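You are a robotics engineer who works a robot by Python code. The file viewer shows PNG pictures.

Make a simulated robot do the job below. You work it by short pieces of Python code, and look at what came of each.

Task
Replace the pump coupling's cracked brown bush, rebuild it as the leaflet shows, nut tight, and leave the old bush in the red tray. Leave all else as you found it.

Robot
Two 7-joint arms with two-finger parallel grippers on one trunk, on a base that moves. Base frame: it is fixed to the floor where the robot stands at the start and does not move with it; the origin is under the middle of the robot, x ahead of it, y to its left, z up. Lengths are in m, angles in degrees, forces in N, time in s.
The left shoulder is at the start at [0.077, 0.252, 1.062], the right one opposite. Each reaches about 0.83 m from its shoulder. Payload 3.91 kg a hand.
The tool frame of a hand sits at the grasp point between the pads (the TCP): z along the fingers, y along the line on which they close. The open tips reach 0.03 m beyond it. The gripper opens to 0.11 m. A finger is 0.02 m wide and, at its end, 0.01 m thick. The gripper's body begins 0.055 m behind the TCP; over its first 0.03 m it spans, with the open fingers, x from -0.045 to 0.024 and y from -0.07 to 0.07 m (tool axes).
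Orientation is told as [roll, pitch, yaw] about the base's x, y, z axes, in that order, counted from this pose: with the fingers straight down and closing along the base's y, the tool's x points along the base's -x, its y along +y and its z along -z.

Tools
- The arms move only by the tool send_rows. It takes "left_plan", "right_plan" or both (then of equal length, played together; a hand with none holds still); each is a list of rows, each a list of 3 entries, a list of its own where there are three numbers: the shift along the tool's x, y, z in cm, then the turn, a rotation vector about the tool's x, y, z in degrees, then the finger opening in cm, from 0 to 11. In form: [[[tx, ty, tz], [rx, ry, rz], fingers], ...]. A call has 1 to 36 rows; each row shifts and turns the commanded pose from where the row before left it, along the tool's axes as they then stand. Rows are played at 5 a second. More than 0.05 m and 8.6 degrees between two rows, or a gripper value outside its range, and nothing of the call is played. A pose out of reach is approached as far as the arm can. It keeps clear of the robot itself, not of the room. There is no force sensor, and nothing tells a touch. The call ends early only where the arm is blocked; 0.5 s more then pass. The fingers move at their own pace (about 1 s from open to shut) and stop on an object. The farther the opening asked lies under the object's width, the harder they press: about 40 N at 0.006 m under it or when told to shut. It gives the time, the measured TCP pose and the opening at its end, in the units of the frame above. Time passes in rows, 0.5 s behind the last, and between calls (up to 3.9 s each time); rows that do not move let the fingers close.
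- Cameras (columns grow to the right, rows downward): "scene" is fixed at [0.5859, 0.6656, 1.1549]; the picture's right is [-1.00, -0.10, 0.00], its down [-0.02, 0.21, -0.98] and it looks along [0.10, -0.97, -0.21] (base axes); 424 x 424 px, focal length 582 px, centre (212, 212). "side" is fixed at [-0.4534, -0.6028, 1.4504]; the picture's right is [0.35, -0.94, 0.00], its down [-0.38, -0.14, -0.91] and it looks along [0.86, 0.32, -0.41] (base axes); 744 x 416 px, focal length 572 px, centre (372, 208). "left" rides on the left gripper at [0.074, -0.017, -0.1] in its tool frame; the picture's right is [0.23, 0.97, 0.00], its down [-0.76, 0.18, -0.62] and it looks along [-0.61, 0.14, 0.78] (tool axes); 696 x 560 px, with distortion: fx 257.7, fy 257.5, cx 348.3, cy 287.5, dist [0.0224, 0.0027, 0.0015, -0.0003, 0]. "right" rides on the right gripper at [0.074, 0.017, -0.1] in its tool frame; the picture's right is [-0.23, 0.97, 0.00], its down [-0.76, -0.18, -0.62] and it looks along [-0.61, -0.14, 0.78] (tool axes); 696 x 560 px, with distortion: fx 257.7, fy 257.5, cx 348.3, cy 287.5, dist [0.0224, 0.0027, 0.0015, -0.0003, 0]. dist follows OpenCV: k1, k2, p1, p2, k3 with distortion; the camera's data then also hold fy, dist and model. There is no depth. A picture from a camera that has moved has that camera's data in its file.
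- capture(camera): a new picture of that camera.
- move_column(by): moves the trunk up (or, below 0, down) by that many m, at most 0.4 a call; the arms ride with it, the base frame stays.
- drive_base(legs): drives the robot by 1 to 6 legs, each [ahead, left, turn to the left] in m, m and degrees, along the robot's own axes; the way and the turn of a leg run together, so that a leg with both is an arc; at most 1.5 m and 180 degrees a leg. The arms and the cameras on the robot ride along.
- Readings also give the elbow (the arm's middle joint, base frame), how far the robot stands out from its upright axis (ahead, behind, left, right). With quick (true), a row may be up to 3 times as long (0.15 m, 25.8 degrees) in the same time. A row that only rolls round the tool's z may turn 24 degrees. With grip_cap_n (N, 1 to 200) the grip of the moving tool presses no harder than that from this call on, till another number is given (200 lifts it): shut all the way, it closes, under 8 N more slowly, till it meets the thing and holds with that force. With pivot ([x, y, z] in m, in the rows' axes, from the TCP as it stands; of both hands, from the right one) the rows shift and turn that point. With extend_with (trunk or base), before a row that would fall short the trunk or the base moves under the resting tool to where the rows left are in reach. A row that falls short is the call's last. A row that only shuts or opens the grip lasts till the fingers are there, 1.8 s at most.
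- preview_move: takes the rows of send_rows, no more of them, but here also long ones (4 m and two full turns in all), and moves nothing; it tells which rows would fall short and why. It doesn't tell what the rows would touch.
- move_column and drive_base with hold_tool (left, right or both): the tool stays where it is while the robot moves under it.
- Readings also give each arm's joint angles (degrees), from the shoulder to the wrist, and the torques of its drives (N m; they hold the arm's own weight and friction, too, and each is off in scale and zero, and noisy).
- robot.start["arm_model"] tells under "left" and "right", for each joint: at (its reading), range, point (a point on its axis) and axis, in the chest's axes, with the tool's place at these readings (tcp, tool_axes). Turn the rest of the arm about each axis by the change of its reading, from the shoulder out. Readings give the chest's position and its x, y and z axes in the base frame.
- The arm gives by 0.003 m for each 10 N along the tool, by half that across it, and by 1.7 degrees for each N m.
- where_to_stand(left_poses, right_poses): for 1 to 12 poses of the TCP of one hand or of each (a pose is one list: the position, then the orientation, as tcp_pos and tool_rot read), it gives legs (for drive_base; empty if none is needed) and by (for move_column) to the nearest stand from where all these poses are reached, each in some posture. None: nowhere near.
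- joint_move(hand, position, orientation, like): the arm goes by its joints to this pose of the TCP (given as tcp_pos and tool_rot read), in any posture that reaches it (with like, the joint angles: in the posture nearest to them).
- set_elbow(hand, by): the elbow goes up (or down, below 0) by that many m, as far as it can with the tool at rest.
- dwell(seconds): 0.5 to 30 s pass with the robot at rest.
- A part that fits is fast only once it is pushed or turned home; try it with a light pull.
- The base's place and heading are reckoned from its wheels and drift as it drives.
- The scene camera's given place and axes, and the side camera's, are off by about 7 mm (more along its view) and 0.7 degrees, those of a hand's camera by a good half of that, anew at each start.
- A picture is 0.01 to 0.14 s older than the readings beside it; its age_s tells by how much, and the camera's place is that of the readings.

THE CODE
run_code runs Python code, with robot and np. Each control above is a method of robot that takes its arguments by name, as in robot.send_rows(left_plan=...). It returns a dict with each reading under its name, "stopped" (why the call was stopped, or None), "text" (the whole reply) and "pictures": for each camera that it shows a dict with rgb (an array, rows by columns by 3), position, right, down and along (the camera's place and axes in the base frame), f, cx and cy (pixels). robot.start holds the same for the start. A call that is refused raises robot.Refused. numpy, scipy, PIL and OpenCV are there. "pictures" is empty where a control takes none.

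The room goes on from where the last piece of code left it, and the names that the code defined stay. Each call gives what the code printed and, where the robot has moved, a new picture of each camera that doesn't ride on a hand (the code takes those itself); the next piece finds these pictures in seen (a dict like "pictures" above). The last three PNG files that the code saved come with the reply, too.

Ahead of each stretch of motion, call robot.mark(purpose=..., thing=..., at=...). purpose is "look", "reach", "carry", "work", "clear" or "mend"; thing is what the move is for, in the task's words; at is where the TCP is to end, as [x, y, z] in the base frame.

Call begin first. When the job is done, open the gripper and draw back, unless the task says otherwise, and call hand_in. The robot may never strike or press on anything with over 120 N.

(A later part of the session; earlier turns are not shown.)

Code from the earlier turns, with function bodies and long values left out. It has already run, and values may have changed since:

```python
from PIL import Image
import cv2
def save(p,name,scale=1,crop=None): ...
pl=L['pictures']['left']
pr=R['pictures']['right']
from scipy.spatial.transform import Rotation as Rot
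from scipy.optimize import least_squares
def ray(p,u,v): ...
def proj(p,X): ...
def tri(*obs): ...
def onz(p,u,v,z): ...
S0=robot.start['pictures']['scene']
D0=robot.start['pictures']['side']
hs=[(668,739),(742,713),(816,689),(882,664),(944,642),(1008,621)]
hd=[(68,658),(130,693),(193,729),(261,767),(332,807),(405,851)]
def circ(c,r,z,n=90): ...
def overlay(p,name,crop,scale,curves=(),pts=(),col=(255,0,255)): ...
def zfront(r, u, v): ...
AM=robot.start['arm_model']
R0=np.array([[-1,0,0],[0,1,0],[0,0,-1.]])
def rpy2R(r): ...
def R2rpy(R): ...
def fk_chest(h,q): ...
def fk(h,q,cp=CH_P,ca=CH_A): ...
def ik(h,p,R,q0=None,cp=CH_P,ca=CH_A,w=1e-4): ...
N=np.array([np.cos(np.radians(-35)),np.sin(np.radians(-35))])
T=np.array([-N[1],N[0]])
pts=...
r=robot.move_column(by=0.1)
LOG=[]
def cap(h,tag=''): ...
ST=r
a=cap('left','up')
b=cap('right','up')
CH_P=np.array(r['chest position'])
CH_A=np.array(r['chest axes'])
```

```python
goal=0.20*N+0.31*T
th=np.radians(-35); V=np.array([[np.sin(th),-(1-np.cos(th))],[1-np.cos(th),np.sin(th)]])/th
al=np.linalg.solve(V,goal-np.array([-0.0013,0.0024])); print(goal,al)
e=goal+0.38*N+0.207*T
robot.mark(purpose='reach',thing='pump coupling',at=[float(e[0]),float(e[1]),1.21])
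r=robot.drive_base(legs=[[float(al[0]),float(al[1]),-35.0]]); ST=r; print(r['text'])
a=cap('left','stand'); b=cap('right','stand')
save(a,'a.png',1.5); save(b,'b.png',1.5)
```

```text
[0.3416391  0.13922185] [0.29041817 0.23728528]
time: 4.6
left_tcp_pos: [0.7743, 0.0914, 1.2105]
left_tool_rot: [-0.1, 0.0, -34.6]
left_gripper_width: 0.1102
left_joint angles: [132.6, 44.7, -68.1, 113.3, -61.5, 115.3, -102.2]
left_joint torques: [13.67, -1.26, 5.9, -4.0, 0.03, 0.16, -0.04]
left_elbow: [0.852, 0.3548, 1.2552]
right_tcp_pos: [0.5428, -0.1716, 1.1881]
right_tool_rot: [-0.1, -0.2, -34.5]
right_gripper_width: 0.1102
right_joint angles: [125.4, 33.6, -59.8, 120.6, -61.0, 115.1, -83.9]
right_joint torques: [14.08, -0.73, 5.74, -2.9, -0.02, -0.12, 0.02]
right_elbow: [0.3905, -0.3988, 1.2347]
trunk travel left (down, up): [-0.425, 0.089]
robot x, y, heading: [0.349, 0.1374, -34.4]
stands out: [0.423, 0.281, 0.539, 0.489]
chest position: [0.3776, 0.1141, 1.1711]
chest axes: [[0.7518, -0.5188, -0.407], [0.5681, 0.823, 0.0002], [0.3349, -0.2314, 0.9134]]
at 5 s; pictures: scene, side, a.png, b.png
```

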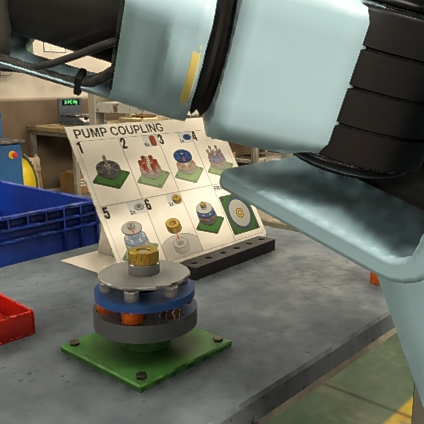

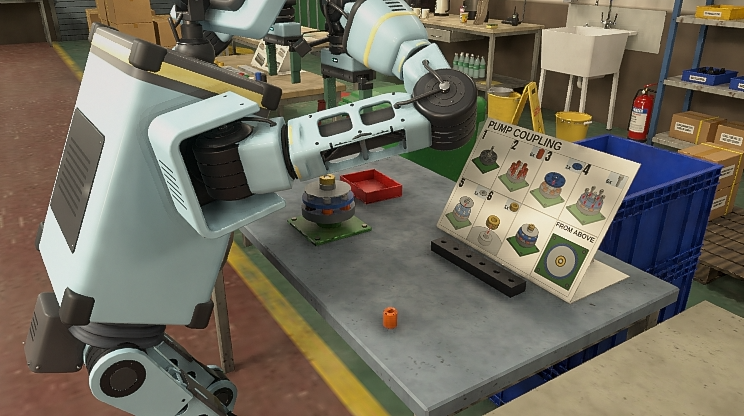

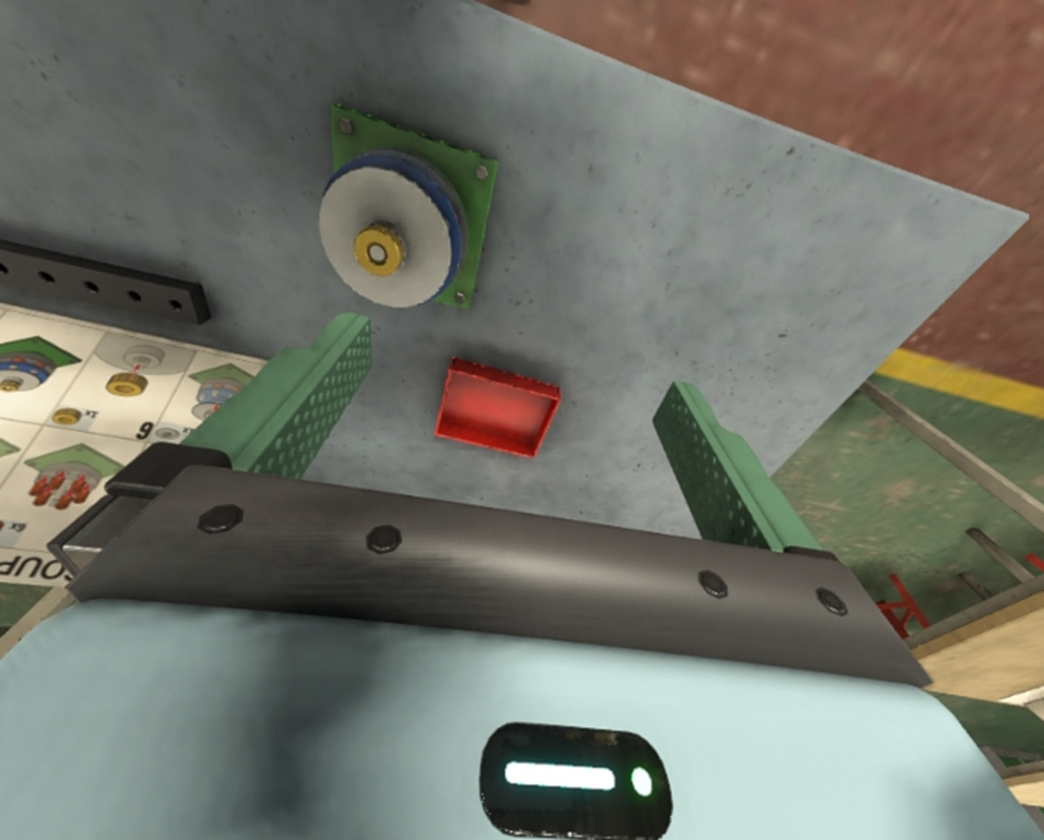

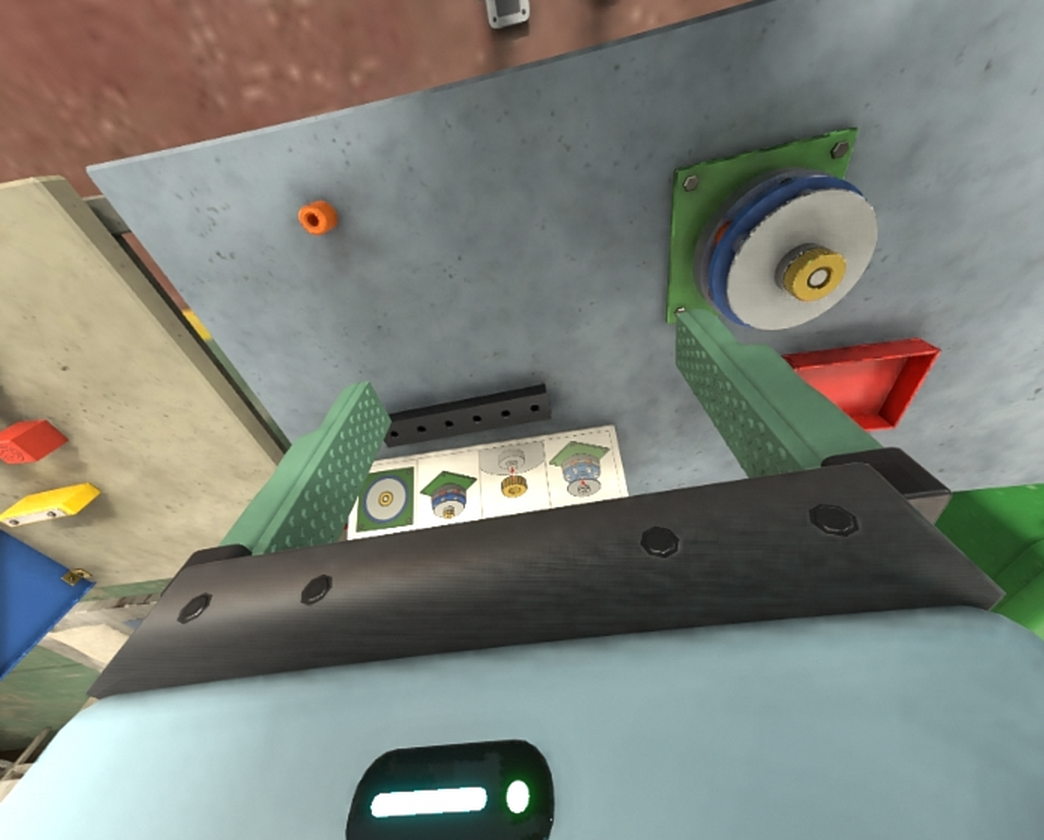

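```python
print('nut',tri((a,377.5/1.5,253/1.5),(b,819/1.5,277/1.5)))
print('bolt',tri((a,346/1.5,126/1.5),(b,690/1.5,183/1.5)),tri((a,482/1.5,173/1.5),(b,840/1.5,149/1.5)))
print('rack',tri((a,176/1.5,304/1.5),(b,535/1.5,408/1.5)),tri((a,46/1.5,277/1.5),(b,449/1.5,423/1.5)))
def fingers(p,w=None):
    R=rpy2R(p['rpy']); w=p['w'] if w is None else w; out=[]
    for s in(-1,1):
        q=np.array([[.01,s*w/2,-.02],[.01,s*w/2,.03],[-.01,s*w/2,.03],[-.01,s*w/2,-.02]]); out.append(p['tcp']+q@R.T)
        q=np.array([[.01,s*w/2,.03],[.01,s*(w/2+.01),.03],[.01,s*(w/2+.01),.01]]); out.append(p['tcp']+q@R.T)
    return out
overlay(a,'a.png',(170,180,520,330),4,fingers(a))
overlay(b,'b.png',(190,180,540,330),4,fingers(b))
for p in (a,b):
    R=rpy2R(p['rpy']); print(R.T@(p['position']-p['tcp']),R.T@p['right'],R.T@p['down'],R.T@p['along'])
```

```text
nut (array([ 0.7411, -0.0266,  0.9569]), [0.0007, 0.0007])
bolt (array([ 0.6482, -0.0399,  0.8308]), [0.0008, 0.0008]) (array([0.7284, 0.0663, 0.8329]), [0.0008, 0.0008])
rack (array([ 0.7172, -0.3372,  0.8384]), [0.0007, 0.0007]) (array([ 0.6437, -0.4435,  0.837 ]), [0.0002, 0.0002])
[ 0.0727669  -0.01708484 -0.09947033] [ 0.22791403  0.97368686 -0.00319941] [-0.76129753  0.17615784 -0.6239084 ] [-0.60691562  0.14475879  0.78154854]
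[ 0.07405009  0.01821559 -0.10129105] [-0.22915758  0.9734001   0.00130103] [-0.76323151 -0.17888622 -0.62082834] [-0.60405074 -0.14316663  0.78386437]
at 5 s; pictures: a.png, b.png
```

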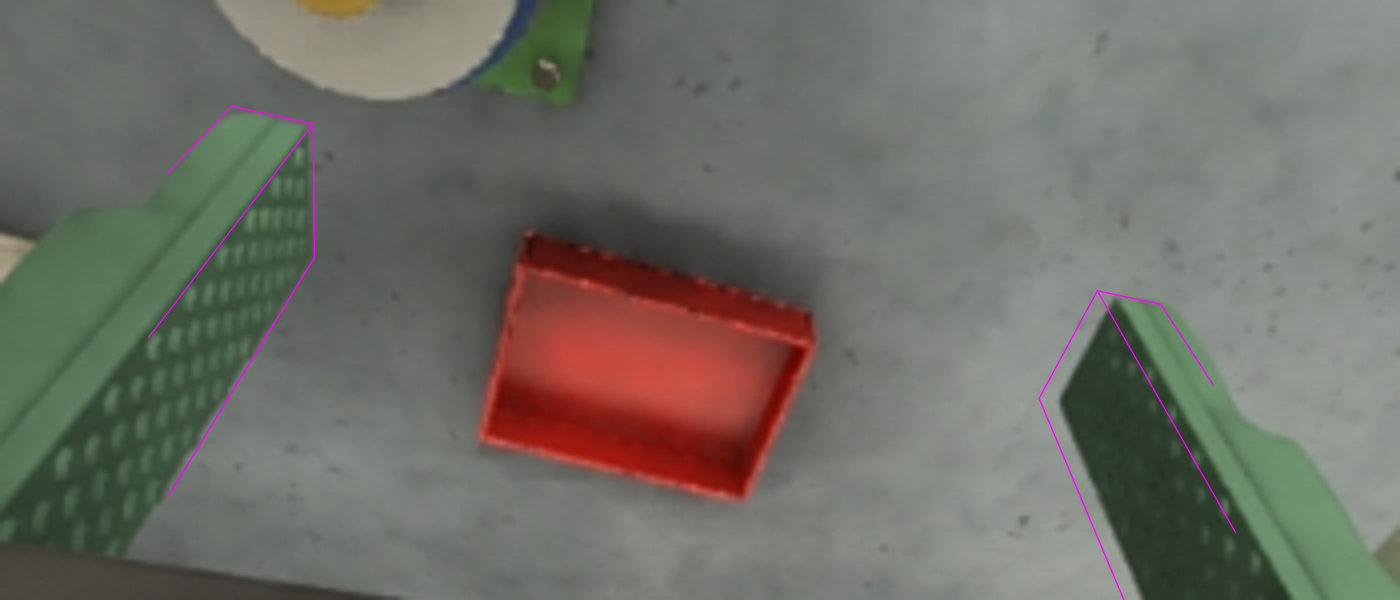

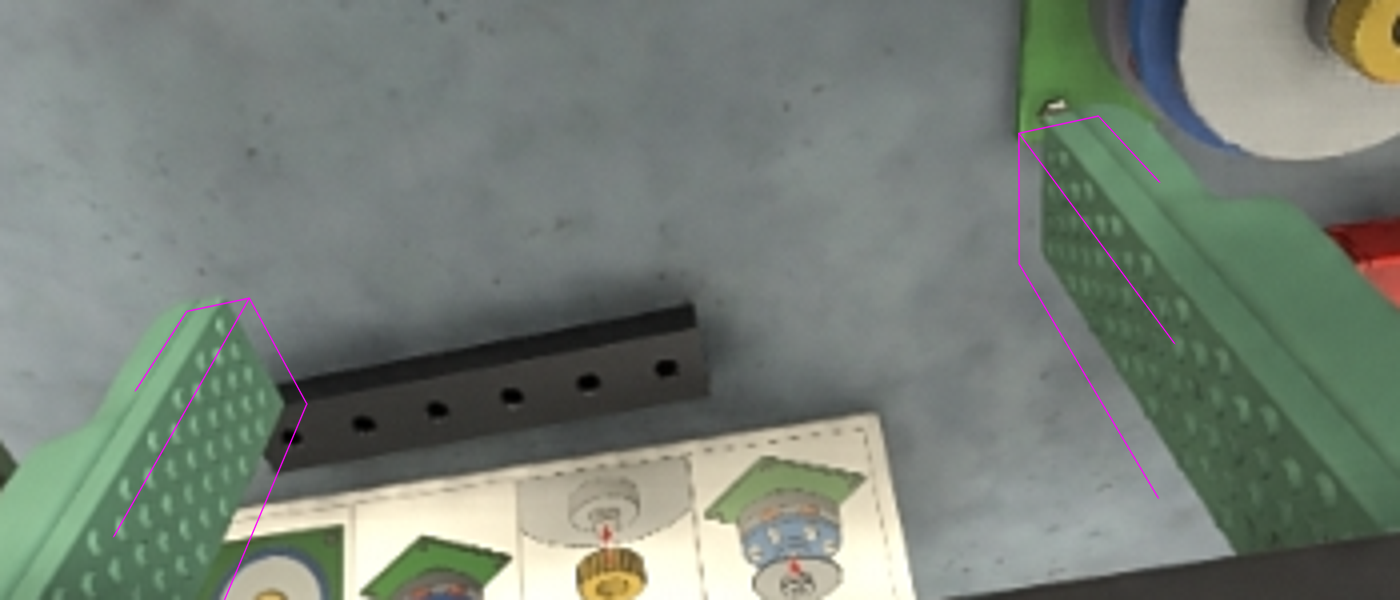

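```python
def zoom(p,crop,scale,grid=10,gamma=1.0):
    im=Image.fromarray(np.asarray(p['rgb']).astype(np.uint8)).crop(crop)
    im=np.array(im.resize((int(im.width*scale),int(im.height*scale)),Image.BICUBIC))
    if gamma!=1: im=(255*(im/255.)**gamma).astype(np.uint8)
    return im
def tile(ims,name,cols=2):
    h=max(i.shape[0] for i in ims); w=max(i.shape[1] for i in ims); rows=(len(ims)+cols-1)//cols
    o=np.zeros((rows*h,cols*w,3),np.uint8)
    for k,i in enumerate(ims): o[(k//cols)*h:(k//cols)*h+i.shape[0],(k%cols)*w:(k%cols)*w+i.shape[1]]=i
    Image.fromarray(o).save(name)
def avg(h,n=6):
    ps=[robot.capture(camera=h)['pictures'][h] for _ in range(n)]
    print(np.std([p['position'] for p in ps],0), np.std([p['rgb'].astype(float) for p in ps],0).mean())
avg('left',3)
tile([zoom(pl,(200,200,260,260),10),zoom(pl,(425,240,485,300),10),zoom(pr,(215,245,275,305),10),zoom(pr,(440,195,500,255),10)],'a.png')
```

```text
[0. 0. 0.] 0.6205488818909327
at 5 s; pictures: a.png
```

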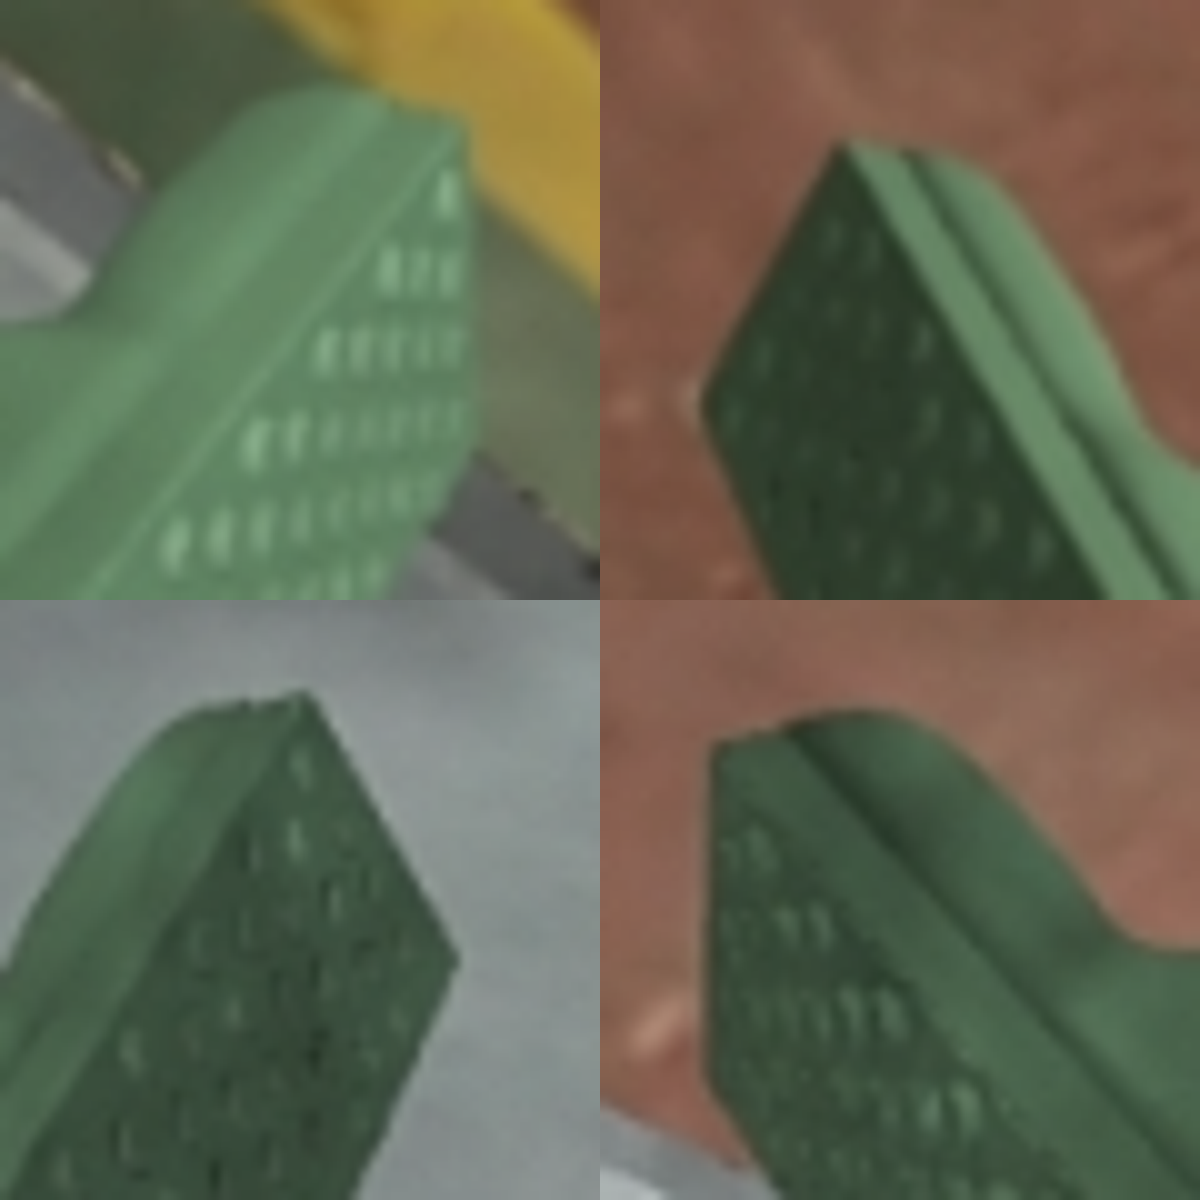

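```python
from scipy.spatial.transform import Slerp
CMD={h:dict(p=np.array(ST[h+'_tcp_pos'],float),R=rpy2R(ST[h+'_tool_rot']),w=11.0) for h in('left','right')}
def Ryaw(y): return rpy2R([0,0,y])
def mkrows(h,poses):
    p,R=CMD[h]['p'].copy(),CMD[h]['R'].copy(); rows=[]
    for P,Q,w in poses:
        d=R.T@(np.array(P)-p)*100; rv=Rot.from_matrix(R.T@Q).as_rotvec(degrees=True)
        d[np.abs(d)<1e-7]=0; rv[np.abs(rv)<1e-6]=0
        rows.append([[float(x) for x in d],[float(x) for x in rv],float(min(11,max(0,w)))]); p,R=np.array(P,float),Q
    return rows
def path(h,wps,R1=None,w1=None,v=0.04,wv=8.0,n=None,blend=0.03,rspan=(0,1),wspan=(0,1),dyaw=None,vend=None):
    """flowing path through wps with rounded corners and eased ends"""
    c=CMD[h]; P=[c['p']]+[np.array(x,float) for x in wps]
    R1=c['R'] if R1 is None else R1; w1=c['w'] if w1 is None else w1
    Q=[P[0]]
    for i in range(1,len(P)-1):
        a,b,d=P[i-1],P[i],P[i+1]; bl=blend[i-1] if hasattr(blend,'__len__') else blend
        la,lb=np.linalg.norm(b-a),np.linalg.norm(d-b)
        s=b+(a-b)/la*min(bl,la*(0.95 if i==1 else .5)); e=b+(d-b)/lb*min(bl,lb*(0.95 if i==len(P)-2 else .5))
        for t in np.linspace(0,1,12): Q.append((1-t)**2*s+2*t*(1-t)*b+t*t*e)
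    Q.append(P[-1]); Q=np.array(Q); s=np.r_[0,np.cumsum(np.linalg.norm(np.diff(Q,axis=0),axis=1))]; Ln=s[-1]
    rv=Rot.from_matrix(R1@c['R'].T).as_rotvec(degrees=True)
    if dyaw is not None: rv=np.array([0,0,dyaw],float)
    ang=np.linalg.norm(rv)/(rspan[1]-rspan[0])
    def prof(n):
        k=np.arange(n)+.5; m=min(2.5,n/2); u=np.minimum(1,np.minimum(k/m,(n-k)/m)+.1); return np.cumsum(u)/u.sum()
    if n is None:
        n=1
        while True:
            du=np.diff(np.r_[0,prof(n)]).max()
            if du*Ln<=v and du*ang<=wv: break
            n+=1
    out=[]
    for u in prof(n):
        p=np.array([np.interp(u*Ln,s,Q[:,k]) for k in range(3)]) if Ln>0 else Q[0]
        ur=np.clip((u-rspan[0])/(rspan[1]-rspan[0]),0,1); uw=np.clip((u-wspan[0])/(wspan[1]-wspan[0]),0,1)
        out.append((p,Rot.from_rotvec(rv*ur,degrees=True).as_matrix()@c['R'],c['w']+(w1-c['w'])*uw))
    return out
def play(left=None,right=None,quiet=False,**kw):
    global ST
    pl_={k:list(v) for k,v in dict(left=left,right=right).items() if v}
    n=max(len(v) for v in pl_.values())
    for v in pl_.values(): v+= [v[-1]]*(n-len(v))
    for i in range(0,n,36):
        args={h+'_plan':mkrows(h,v[i:i+36]) for h,v in pl_.items()}
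        ST=robot.send_rows(**args,**kw)
        for h,v in pl_.items():
            p,R,w=v[i:i+36][-1]; CMD[h].update(p=np.array(p,float),R=R,w=w)
        if ST['stopped']: print('STOPPED',ST['stopped'],ST['text']); break
    for h in pl_:
        if not quiet: show(h)
    return ST
def show(h):
    print(h,'t',ST['time'],'tcp',ST[h+'_tcp_pos'],'rot',ST[h+'_tool_rot'],'w',ST[h+'_gripper_width'],'| err mm',((np.array(ST[h+'_tcp_pos'])-CMD[h]['p'])*1000).round(1),'deg',Rot.from_matrix(rpy2R(ST[h+'_tool_rot'])@CMD[h]['R'].T).as_rotvec(degrees=True).round(1),'\n   q',ST[h+'_joint angles'],'tau',ST[h+'_joint torques'])
def grip(h,w,n=1,**kw):
    c=CMD[h]; return play(**{h:[(c['p'],c['R'],w)]*n},**kw)
def prev(h,poses):
    print(robot.preview_move(**{h+'_plan':mkrows(h,poses)})['text'])
def mark(pu,th,at): robot.mark(purpose=pu,thing=th,at=[round(float(x),4) for x in at])
_cap=cap
def cap(h,tag=''):
    p=_cap(h,tag)
    if h in CMD: p['cp']=CMD[h]['p'].copy(); p['cR']=CMD[h]['R'].copy()
    return p
A0,B0=a,b
ps=path('left',[[0.741,-0.027,1.06]],Ryaw(-98),7.0)
print(len(ps)); prev('left',ps)
mark('reach','nut',[0.741,-0.027,1.06])
play(left=ps); print(ST['text'])
a=cap('left','nut1'); b=cap('right','nut1'); save(a,'a.png',1.5); save(b,'b.png',1.5)
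```

```text
10
every row is in reach
left t 7.2 tcp [0.7448, -0.0276, 1.0575] rot [0.1, 0.1, -98.2] w 0.0703 | err mm [ 3.8 -0.6 -2.5] deg [ 0.1 -0.1 -0.2] 
   q [123.0, 29.6, -85.0, 112.3, -79.3, 95.8, -160.0] tau [16.14, -0.29, 7.04, -3.15, 0.17, 0.26, -0.16]
time: 7.2
left_tcp_pos: [0.7448, -0.0276, 1.0575]
left_tool_rot: [0.1, 0.1, -98.2]
left_gripper_width: 0.0703
left_joint angles: [123.0, 29.6, -85.0, 112.3, -79.3, 95.8, -160.0]
left_joint torques: [16.14, -0.29, 7.04, -3.15, 0.17, 0.26, -0.16]
left_elbow: [0.8609, 0.2566, 1.2132]
right_tcp_pos: [0.5433, -0.1713, 1.1878]
right_tool_rot: [-0.1, -0.1, -34.5]
right_gripper_width: 0.1102
right_joint angles: [125.6, 33.5, -59.7, 120.5, -60.9, 115.2, -83.8]
right_joint torques: [13.82, -0.91, 5.76, -2.83, 0.03, -0.01, 0.03]
right_elbow: [0.3916, -0.3979, 1.2332]
left joints allow a turn about the tool's z of: [10.0, -360.0]
trunk travel left (down, up): [-0.425, 0.089]
robot x, y, heading: [0.3502, 0.1349, -34.5]
stands out: [0.481, 0.28, 0.452, 0.489]
chest position: [0.3778, 0.1149, 1.17]
chest axes: [[0.7506, -0.5184, -0.4096], [0.5683, 0.8228, -0.0001], [0.3371, -0.2327, 0.9123]]
at 7 s; pictures: scene, side, a.png, b.png
```

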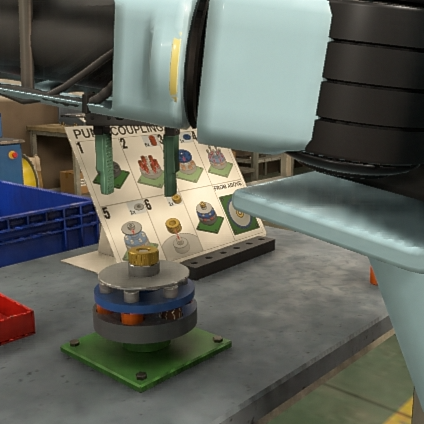

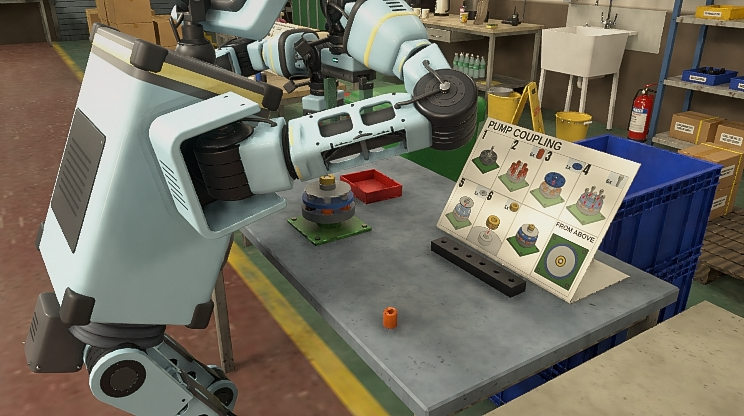

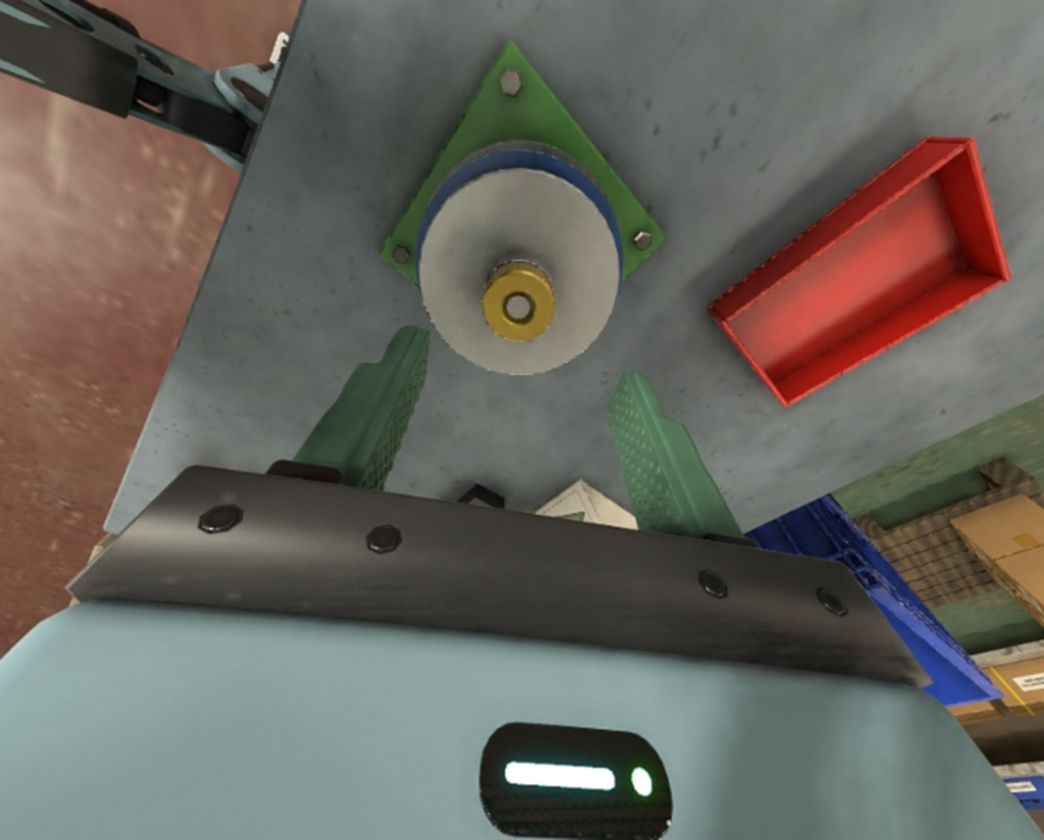

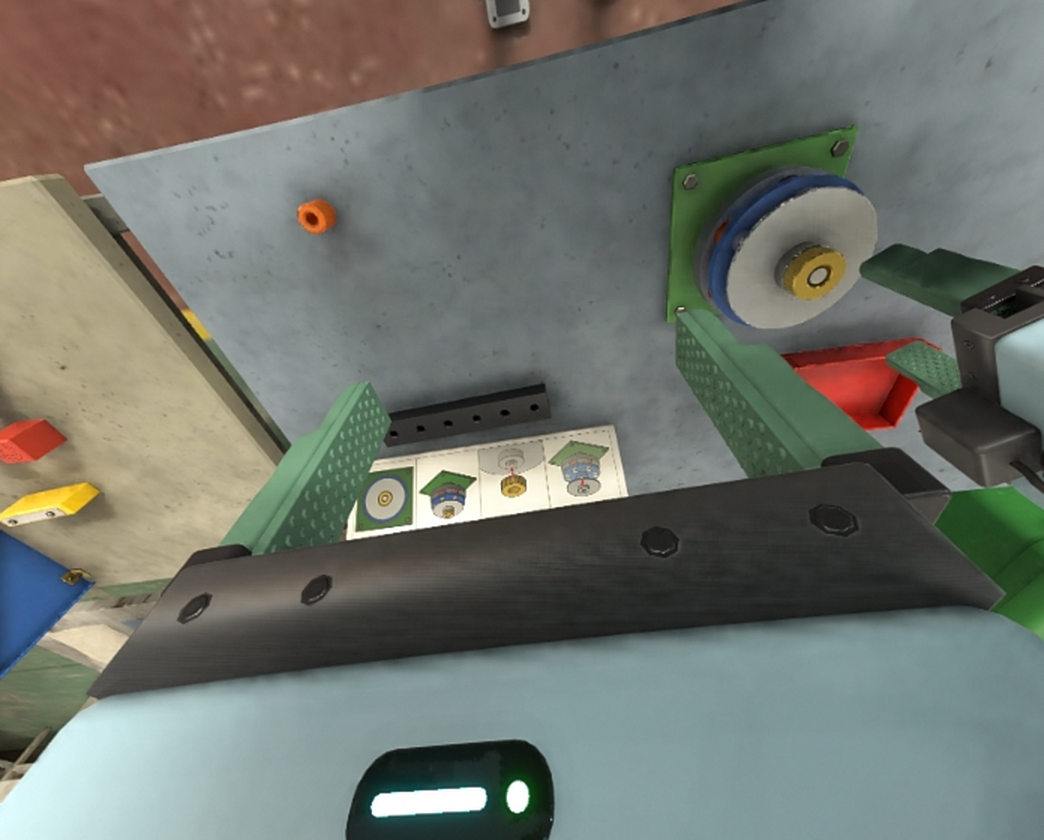

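```python
A1,B1=a,b
S1=dict(seen['scene']); D1=dict(seen['side'])
def ztile(items,name,half=15,scale=10,cols=4):
    ims=[]
    for p,u,v in items:
        u,v=int(round(u)),int(round(v))
        im=zoom(p,(u-half,v-half,u+half,v+half),scale).copy()
        c=half*scale
        for k in range(-half//5,half//5+1):
            x=c+k*5*scale
            cv2.line(im,(x,0),(x,8),(255,255,0),1); cv2.line(im,(0,x),(8,x),(255,255,0),1)
        cv2.drawMarker(im,(c,c),(255,0,255),cv2.MARKER_CROSS,8,1)
        cv2.putText(im,f'{u},{v}',(12,2*c-6),0,0.5,(255,255,0),1)
        ims.append(im)
    tile(ims,name,cols)
ztile([(A0,346/1.5,126/1.5),(A0,482/1.5,173/1.5),(A0,460/1.5,298/1.5),(A0,377.5/1.5,253/1.5),
       (A1,401/1.5,254/1.5),(A1,511/1.5,82/1.5),(A1,642/1.5,240/1.5),(A1,518/1.5,306/1.5),
       (B0,690/1.5,183/1.5),(B0,840/1.5,149/1.5),(B0,819/1.5,277/1.5),(B0,314/1.5,220/1.5),
       (A1,430/1.5,329/1.5),(A1,427/1.5,376/1.5),(A1,622/1.5,373/1.5),(A1,608/1.5,414/1.5)],'a.png')
save(S1,'b.png',6,(80,140,220,320))
```

```text
at 7 s; pictures: a.png, b.png
```

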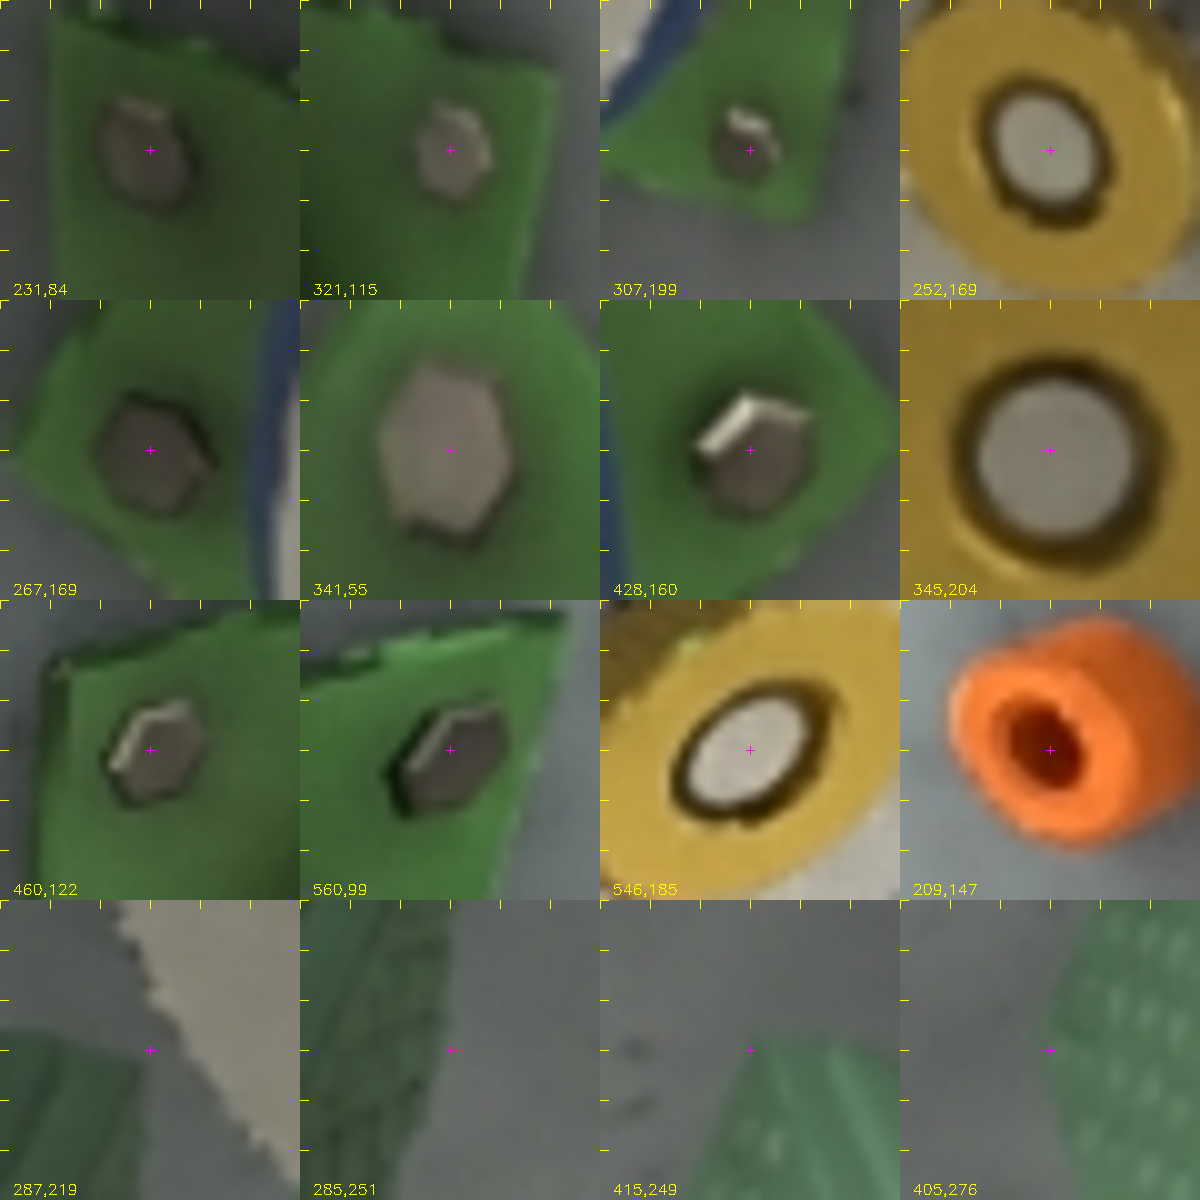

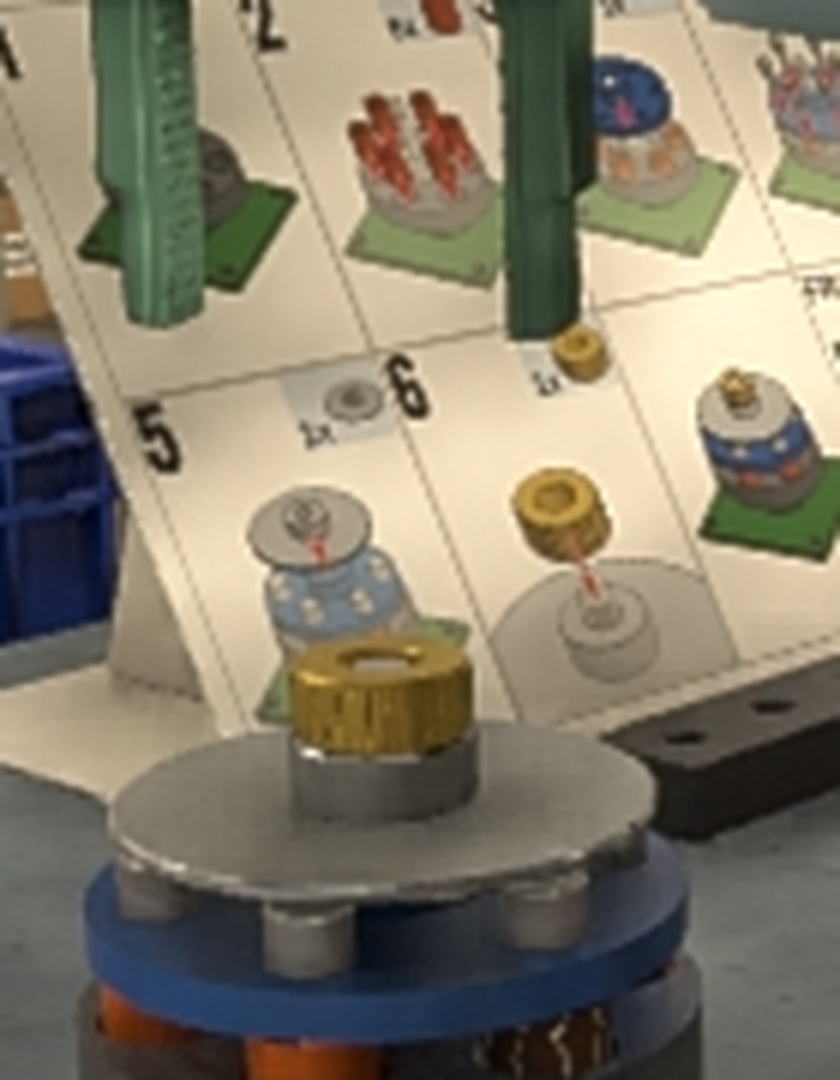

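```python
def orth(M):
    U,_,Vt=np.linalg.svd(M); return U@Vt
def nomount(h):
    s=-1 if h=='left' else 1
    # rows: right, down, along in tool axes
    al=np.array([-0.6065,-s*0.142,0.7825]); ri=np.array([-s*0.2283,0.9736,0]); al/=np.linalg.norm(al); ri-=al*(ri@al); ri/=np.linalg.norm(ri)
    return np.array([0.074,s*0.017,-0.1]),np.array([ri,np.cross(al,ri),al])
def toolpose(p):
    """mean of the TCP reading and the pose that the camera's reading gives"""
    t,M=nomount(p['hand']); Cw=orth(np.array([p['right'],p['down'],p['along']]))
    R2=Cw.T@M; R1=rpy2R(p['rpy']); R=orth(R1+R2)
    return (p['tcp']+p['position']-R@t)/2,R
for p in LOG:
    if 'tcp' in p:
        t,M=nomount(p['hand']); R=rpy2R(p['rpy']); Cw=orth(np.array([p['right'],p['down'],p['along']]))
        print(p['hand'],p['tag'],((R.T@(p['position']-p['tcp'])-t)*1000).round(1),Rot.from_matrix(R.T@Cw.T@M).as_rotvec(degrees=True).round(2))
MNT={h:np.zeros(6) for h in('left','right','scene','side')}
def camtool(h,m=None):
    m=MNT[h] if m is None else m; t,M=nomount(h)
    return t+m[:3], M@Rot.from_rotvec(m[3:]).as_matrix().T
def calcam(p,m=None,dp=None,pose=None):
    h=p['hand']; q={k:p[k] for k in('f','cx','cy','fy','dist','rgb') if k in p}
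    m=MNT[h] if m is None else m
    if h in('left','right'):
        P,R=toolpose(p) if pose is None else pose
        if dp is None: dp=p.get('dp')
        if dp is not None and pose is None: P=P+dp[:3]; R=Rot.from_rotvec(dp[3:]).as_matrix()@R
        t,M=camtool(h,m); C=M@R.T; q['position']=P+R@t; q['P']=P; q['R']=R
    else:
        C=orth(np.array([p['right'],p['down'],p['along']]))@Rot.from_rotvec(m[3:]).as_matrix().T; q['position']=p['position']+m[:3]
    q['right'],q['down'],q['along']=C; return q
def toolcam(p,m=None): return calcam(p,m,pose=(np.zeros(3),np.eye(3)))
S0=dict(S0);D0=dict(D0); S0['hand']=S1['hand']='scene'; D0['hand']=D1['hand']='side'
OBS=[]; FOBS=[]; XOBS=[]
def ob(p,sig=0.5,**k):
    for n,uv in k.items(): OBS.append((p,n,np.array(uv,float),sig))
ob(A0,ba=(230.6,84.6),bb=(321.2,115.3),bc=(306.6,199.4),stud=(251.7,168.7))
ob(A1,ba=(267.0,169.6),bb=(340.6,54.9),bc=(428.5,161.2),stud=(345.5,204.8))
ob(B0,ba=(460.9,122.4),bb=(560.8,99.0),stud=(545.8,185.0),bush=(208.6,146.6))
ob(S0,bc=(74.7,341.7),bb=(141.4,374.6),ba=(217.9,338.1),stud=(143.6,250.6),bush=(378.5,266.0))
for i,(u,v) in enumerate(hs): ob(S0,**{f'r{i}':(60+u/5,115+v/5)})
for i,(u,v) in enumerate(hd): ob(D0,**{f'r{i}':(430+u/5,110+v/5)})
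ob(D0,bush=(350+323/8,280+249/8),stud=(328.3,176.9))
for i,(u,v) in enumerate([(665,369),(588,383),(512,397),(437,411),(364,424)]): ob(B0,**{f'r{i}':(190+u/4,180+v/4)})
for i,(u,v) in enumerate([(176,304),(135,296),(92,287),(46,277)]): ob(A0,0.8,**{f'r{i}':(u/1.5,v/1.5)})
# finger corners: hand, width, sx, sy, uv
FOBS+=[('left',.1102,1,-1,(246.8,212.0)),('left',.1102,-1,-1,(247.6,244.5)),('left',.1102,1,1,(449.2,254.0)),('left',.1102,-1,1,(434.8,280.5)),
       ('left',.0702,1,-1,(286.2,220.2)),('left',.0702,1,1,(415.5,247.7)),('left',.0702,-1,1,(404.4,275.0)),
       ('right',.1102,1,-1,(245.4,253.8)),('right',.1102,-1,-1,(261.1,281.2)),('right',.1102,1,1,(451.0,209.3)),('right',.1102,-1,1,(450.3,243.2))]
XOBS+=[(S1,A1,1,1,(107.0,194.7)),(S1,A1,-1,1,(114.0,192.5)),(S1,A1,1,-1,(165.3,196.7))]
PT={}; FG=np.zeros(3); INTR={'left':A0,'right':B0}
def BA(verbose=True):
    global FG
    names=sorted({o[1] for o in OBS}); pics=[]
    for o in OBS:
        if o[0]['hand'] in CMD and not any(o[0] is q for q in pics): pics.append(o[0])
    for n in names:
        if n not in PT:
            oo=[(calcam(o[0]),*o[2]) for o in OBS if o[1]==n]; PT[n]=tri(*oo)[0]
    H=list(MNT)
    x0=np.r_[np.concatenate([MNT[h] for h in H]),FG,np.concatenate([PT[n] for n in names]),np.concatenate([p.get('dp',np.zeros(6)) for p in pics])]
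    tp={id(p):toolpose(p) for p in pics}
    def un(x):
        m={h:x[6*i:6*i+6] for i,h in enumerate(H)}; k=27
        P={n:x[k+3*i:k+3*i+3] for i,n in enumerate(names)}; k+=3*len(names)
        return m,x[24:27],P,{id(p):x[k+6*i:k+6*i+6] for i,p in enumerate(pics)}
    def f(x,split=False):
        m,fg,P,dp=un(x); cams={}
        def cam(p):
            if id(p) not in cams:
                if id(p) in tp:
                    a,R=tp[id(p)]; d=dp[id(p)]; cams[id(p)]=calcam(p,m[p['hand']],pose=(a+d[:3],Rot.from_rotvec(d[3:]).as_matrix()@R))
                else: cams[id(p)]=calcam(p,m[p['hand']])
            return cams[id(p)]
        fc=lambda w,sx,sy: np.array([sx*(.01+fg[0]),sy*(w/2+fg[1]),.03+fg[2]])
        r1=[(proj(cam(p),P[n])[0]-uv)/s for p,n,uv,s in OBS]
        tc={h:toolcam(INTR[h],m[h]) for h in CMD}
        r2=[(proj(tc[h],fc(w,sx,sy))[0]-uv)/0.5 for h,w,sx,sy,uv in FOBS]
        r3=[(proj(cam(s),cam(p)['P']+cam(p)['R']@fc(p['w'],sx,sy))[0]-uv)/0.6 for s,p,sx,sy,uv in XOBS]
        pr_=[m[h]/np.array([.003]*3+[.005]*3) for h in CMD]+[m[h]/np.array([.02,.02,.006,.01,.01,.02]) for h in('scene','side')]+[fg/np.array([.0007,.0007,.0005])]+[d/np.array([.0005]*3+[.0012]*3) for d in dp.values()]
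        if split: return r1,r2,r3
        return np.concatenate(r1+r2+r3+pr_)
    s=least_squares(f,x0,x_scale=1e-3,loss='soft_l1',f_scale=2.0)
    m,FG,P,dp=un(s.x); MNT.update(m); PT.update(P)
    for p in pics: p['dp']=dp[id(p)]
    sd=np.sqrt(np.diag(np.linalg.inv(s.jac.T@s.jac))); ms,_,Ps,_=un(sd)
    if verbose:
        r1,r2,r3=f(s.x,True)
        print('rms',[np.sqrt(np.mean(np.square(r))).round(2) for r in(r1,r2,r3)],'FG',(FG*1e3).round(2))
        for o,r in zip(OBS,r1):
            if np.abs(r).max()>2.2: print('  big',o[0]['hand'],o[0].get('tag'),o[1],r.round(1))
        for h in H: print(h,(MNT[h][:3]*1e3).round(1),np.degrees(MNT[h][3:]).round(2),'+-',(ms[h][:3]*1e3).round(1))
        for n in names: print(n,PT[n].round(4),(Ps[n]*1e3).round(1))
BA()
```

```text
left up [0.8 1.3 1.2] [-0.1   0.05  0.07]
right up [-0.4  1.   2.4] [-0.02 -0.08 -0.04]
left stand [-1.2 -0.1  0.5] [-0.21 -0.04  0.01]
right stand [ 0.1  1.2 -1.3] [0.05 0.16 0.06]
left nut1 [-0.7 -0.1  0.3] [0.02 0.03 0.08]
right nut1 [-0.9  0.9  0.8] [0.03 0.15 0.19]
rms [np.float64(0.28), np.float64(0.55), np.float64(0.77)] FG [-0.19  1.42 -0.09]
left [-0.9 -0.1  1.6] [ 0.11 -0.21  0.3 ] +- [0.6 0.5 0.9]
right [-3.3  0.8  3.2] [0.   0.07 0.14] +- [0.6 0.5 0.9]
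scene [7.4 1.5 2.9] [-0.03 -0.63 -0.82] +- [2.6 3.9 2.9]
side [-4.3  4.   2.5] [ 0.08 -0.3   0.46] +- [7.8 7.4 5.3]
ba [ 0.6496 -0.042   0.8339] [0.7 0.8 1.7]
bb [0.7292 0.0631 0.8345] [0.7 0.8 1.7]
bc [ 0.8345 -0.0175  0.8349] [1.1 0.9 1.9]
bush [ 0.3924 -0.3143  0.8504] [1.7 1.8 2.5]
r0 [ 0.7152 -0.335   0.8448] [1.2 1.8 2.3]
r1 [ 0.6915 -0.3696  0.8445] [1.2 2.  2.4]
r2 [ 0.667  -0.4038  0.8446] [1.2 2.2 2.5]
r3 [ 0.6427 -0.4384  0.845 ] [1.3 2.4 2.6]
r4 [ 0.6192 -0.4728  0.8447] [1.4 2.6 2.7]
r5 [ 0.5935 -0.507   0.8448] [1.7 2.9 2.9]
stud [ 0.7416 -0.0296  0.9556] [0.6 0.6 1.1]
at 7 s; pictures: none, as the robot has not moved
```

```python
c=calcam(A1); print(c['P'],R2rpy(c['R']))
CMD['left']['p']=c['P'].copy()
tgt=np.array([PT['stud'][0],PT['stud'][1],0.977])
mark('reach','nut',tgt)
play(left=path('left',[tgt],w1=5.6,v=0.025))
a=cap('left','nut2'); A2=a; c=calcam(a); print(c['P'],R2rpy(c['R']))
overlay(c,'a.png',(250,160,450,320),5,[circ(PT['stud'],.02,PT['stud'][2]+.0015)],[PT['stud']])
S2=cap('scene'); save(S2,'b.png',8,(90,210,200,310))
```

```text
[ 0.74452883 -0.02797966  1.05747768] [ 8.00790913e-02  1.15776258e-01 -9.82346678e+01]
left t 8.9 tcp [0.7379, -0.0296, 0.9784] rot [0.0, 0.3, -97.9] w 0.056 | err mm [-3.7 -0.   1.4] deg [ 0.3 -0.   0.1] 
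   q [116.6, 29.3, -91.2, 114.5, -88.1, 89.4, -158.1] tau [16.19, 0.3, 7.82, -1.63, 0.14, 0.21, -0.04]
[ 0.73803261 -0.02962484  0.97781758] [ 1.64903894e-02  2.87245095e-01 -9.79763146e+01]
at 9 s; pictures: scene, side, a.png, b.png
```

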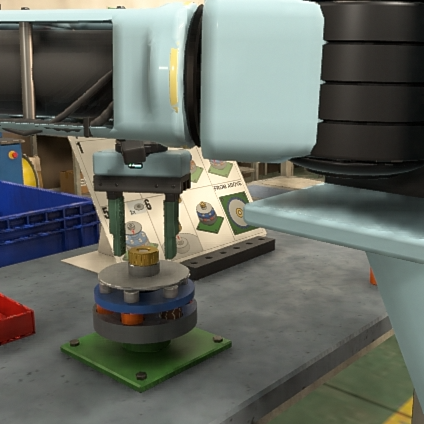

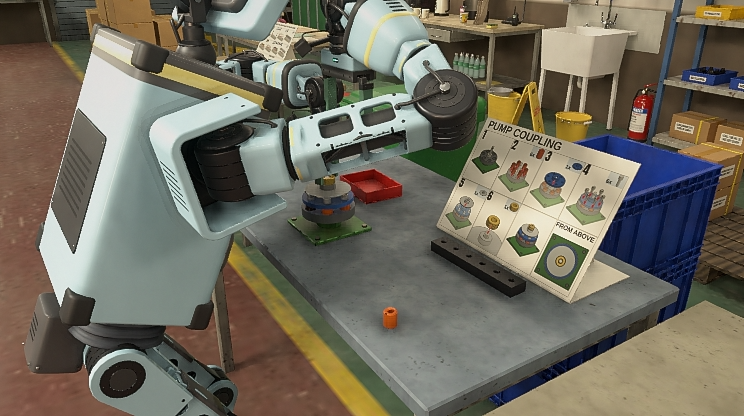

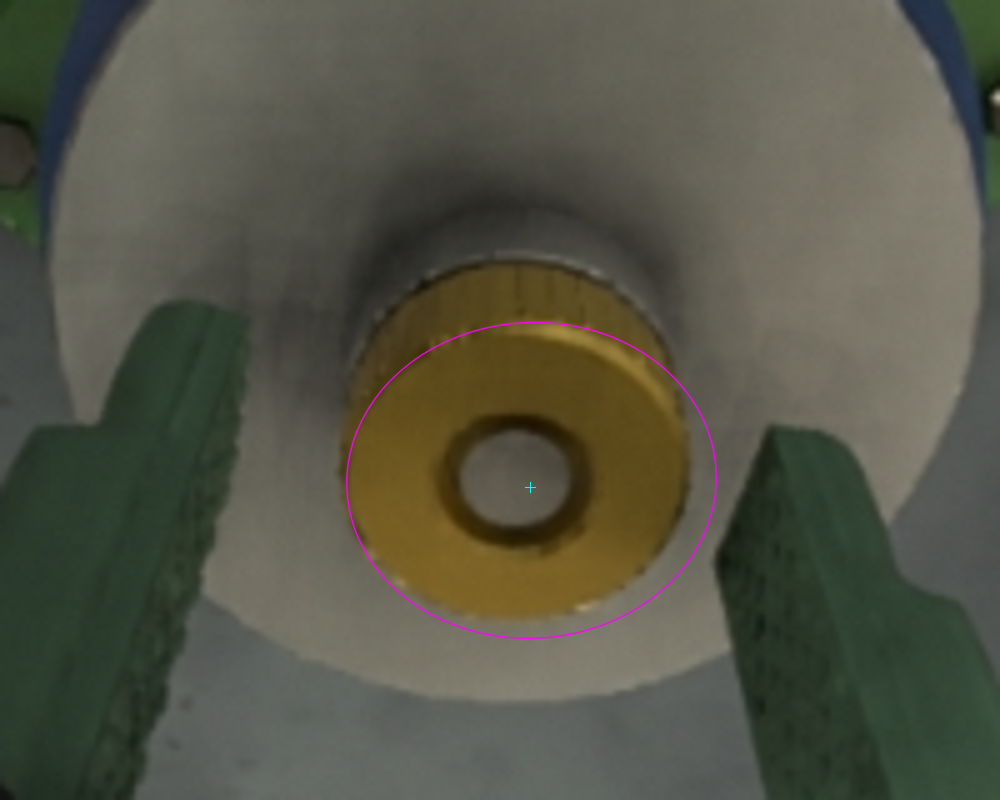

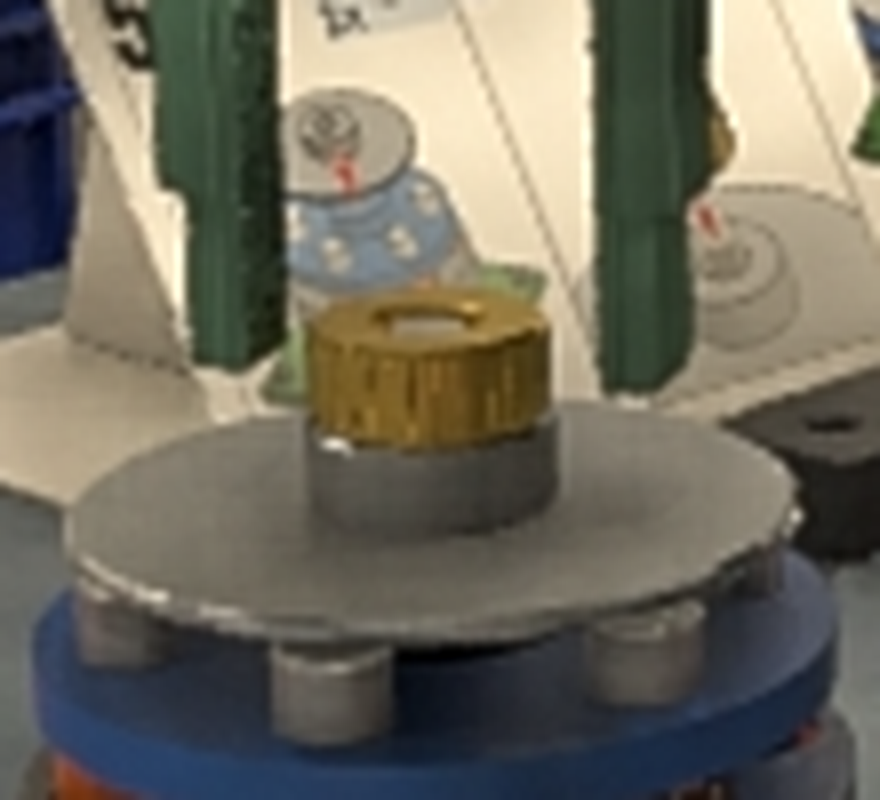

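```python
CMD['left']['p']=CMD['left']['p']-(np.array([0.74452883,-0.02797966,1.05747768])-np.array([0.741,-0.027,1.06]))
print(CMD['left']['p'])
a=cap('left','nut2b'); print(a['position'],A2['position'],a['age_s'],np.abs(a['rgb'].astype(float)-A2['rgb']).mean())
def sample(img,uv):
    uv=np.asarray(uv,np.float32).reshape(1,-1,2)-0.5
    return cv2.remap(img,uv[...,0],uv[...,1],cv2.INTER_CUBIC,borderMode=cv2.BORDER_REPLICATE)[0]
def blob(p,u,v,rad=14,dark=False):
    """centroid of the patch of like colour at (u,v)"""
    S=8; u0,v0=int(u)-rad,int(v)-rad
    im=cv2.resize(p['rgb'][v0:v0+2*rad,u0:u0+2*rad].astype(np.float32),None,fx=S,fy=S,interpolation=cv2.INTER_CUBIC)
    g=im[...,2] if not dark else -im.mean(2)
    s=(int((u-u0)*S),int((v-v0)*S)); gi=g[s[1]-8:s[1]+8,s[0]-8:s[0]+8].mean(); lo=np.percentile(g,8) if not dark else np.percentile(g,50)
    n,lab=cv2.connectedComponents((g>(gi+lo)/2).astype(np.uint8)); m=lab==lab[s[1],s[0]]
    yy,xx=np.nonzero(m); return np.array([u0+(xx.mean()+.5)/S,v0+(yy.mean()+.5)/S]).round(2),round(float(np.sqrt(m.sum()/np.pi)/S),2)
print(blob(A2,353,256,18),blob(a,353,256,18),blob(A1,345.5,204.8),blob(A0,251.7,168.7,10))
print(robot.preview_move(left_plan=[[[0,0,0],[0,0,0],5.6]]))
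```

```text
[ 0.73810208 -0.02861936  0.97952232]
[0.7315 0.0455 1.0776] [0.7315 0.0455 1.0776] 0.038 3.6226866105637656
(array([352.94, 255.85]), 10.22) (array([352.94, 255.83]), 10.24) (array([345.59, 204.89]), 7.65) (array([251.52, 168.85]), 4.93)
{'stopped': None, 'text': 'every row is in reach', 'every row is in reach': '', 'pictures': {}}
at 9 s; pictures: scene, side
```

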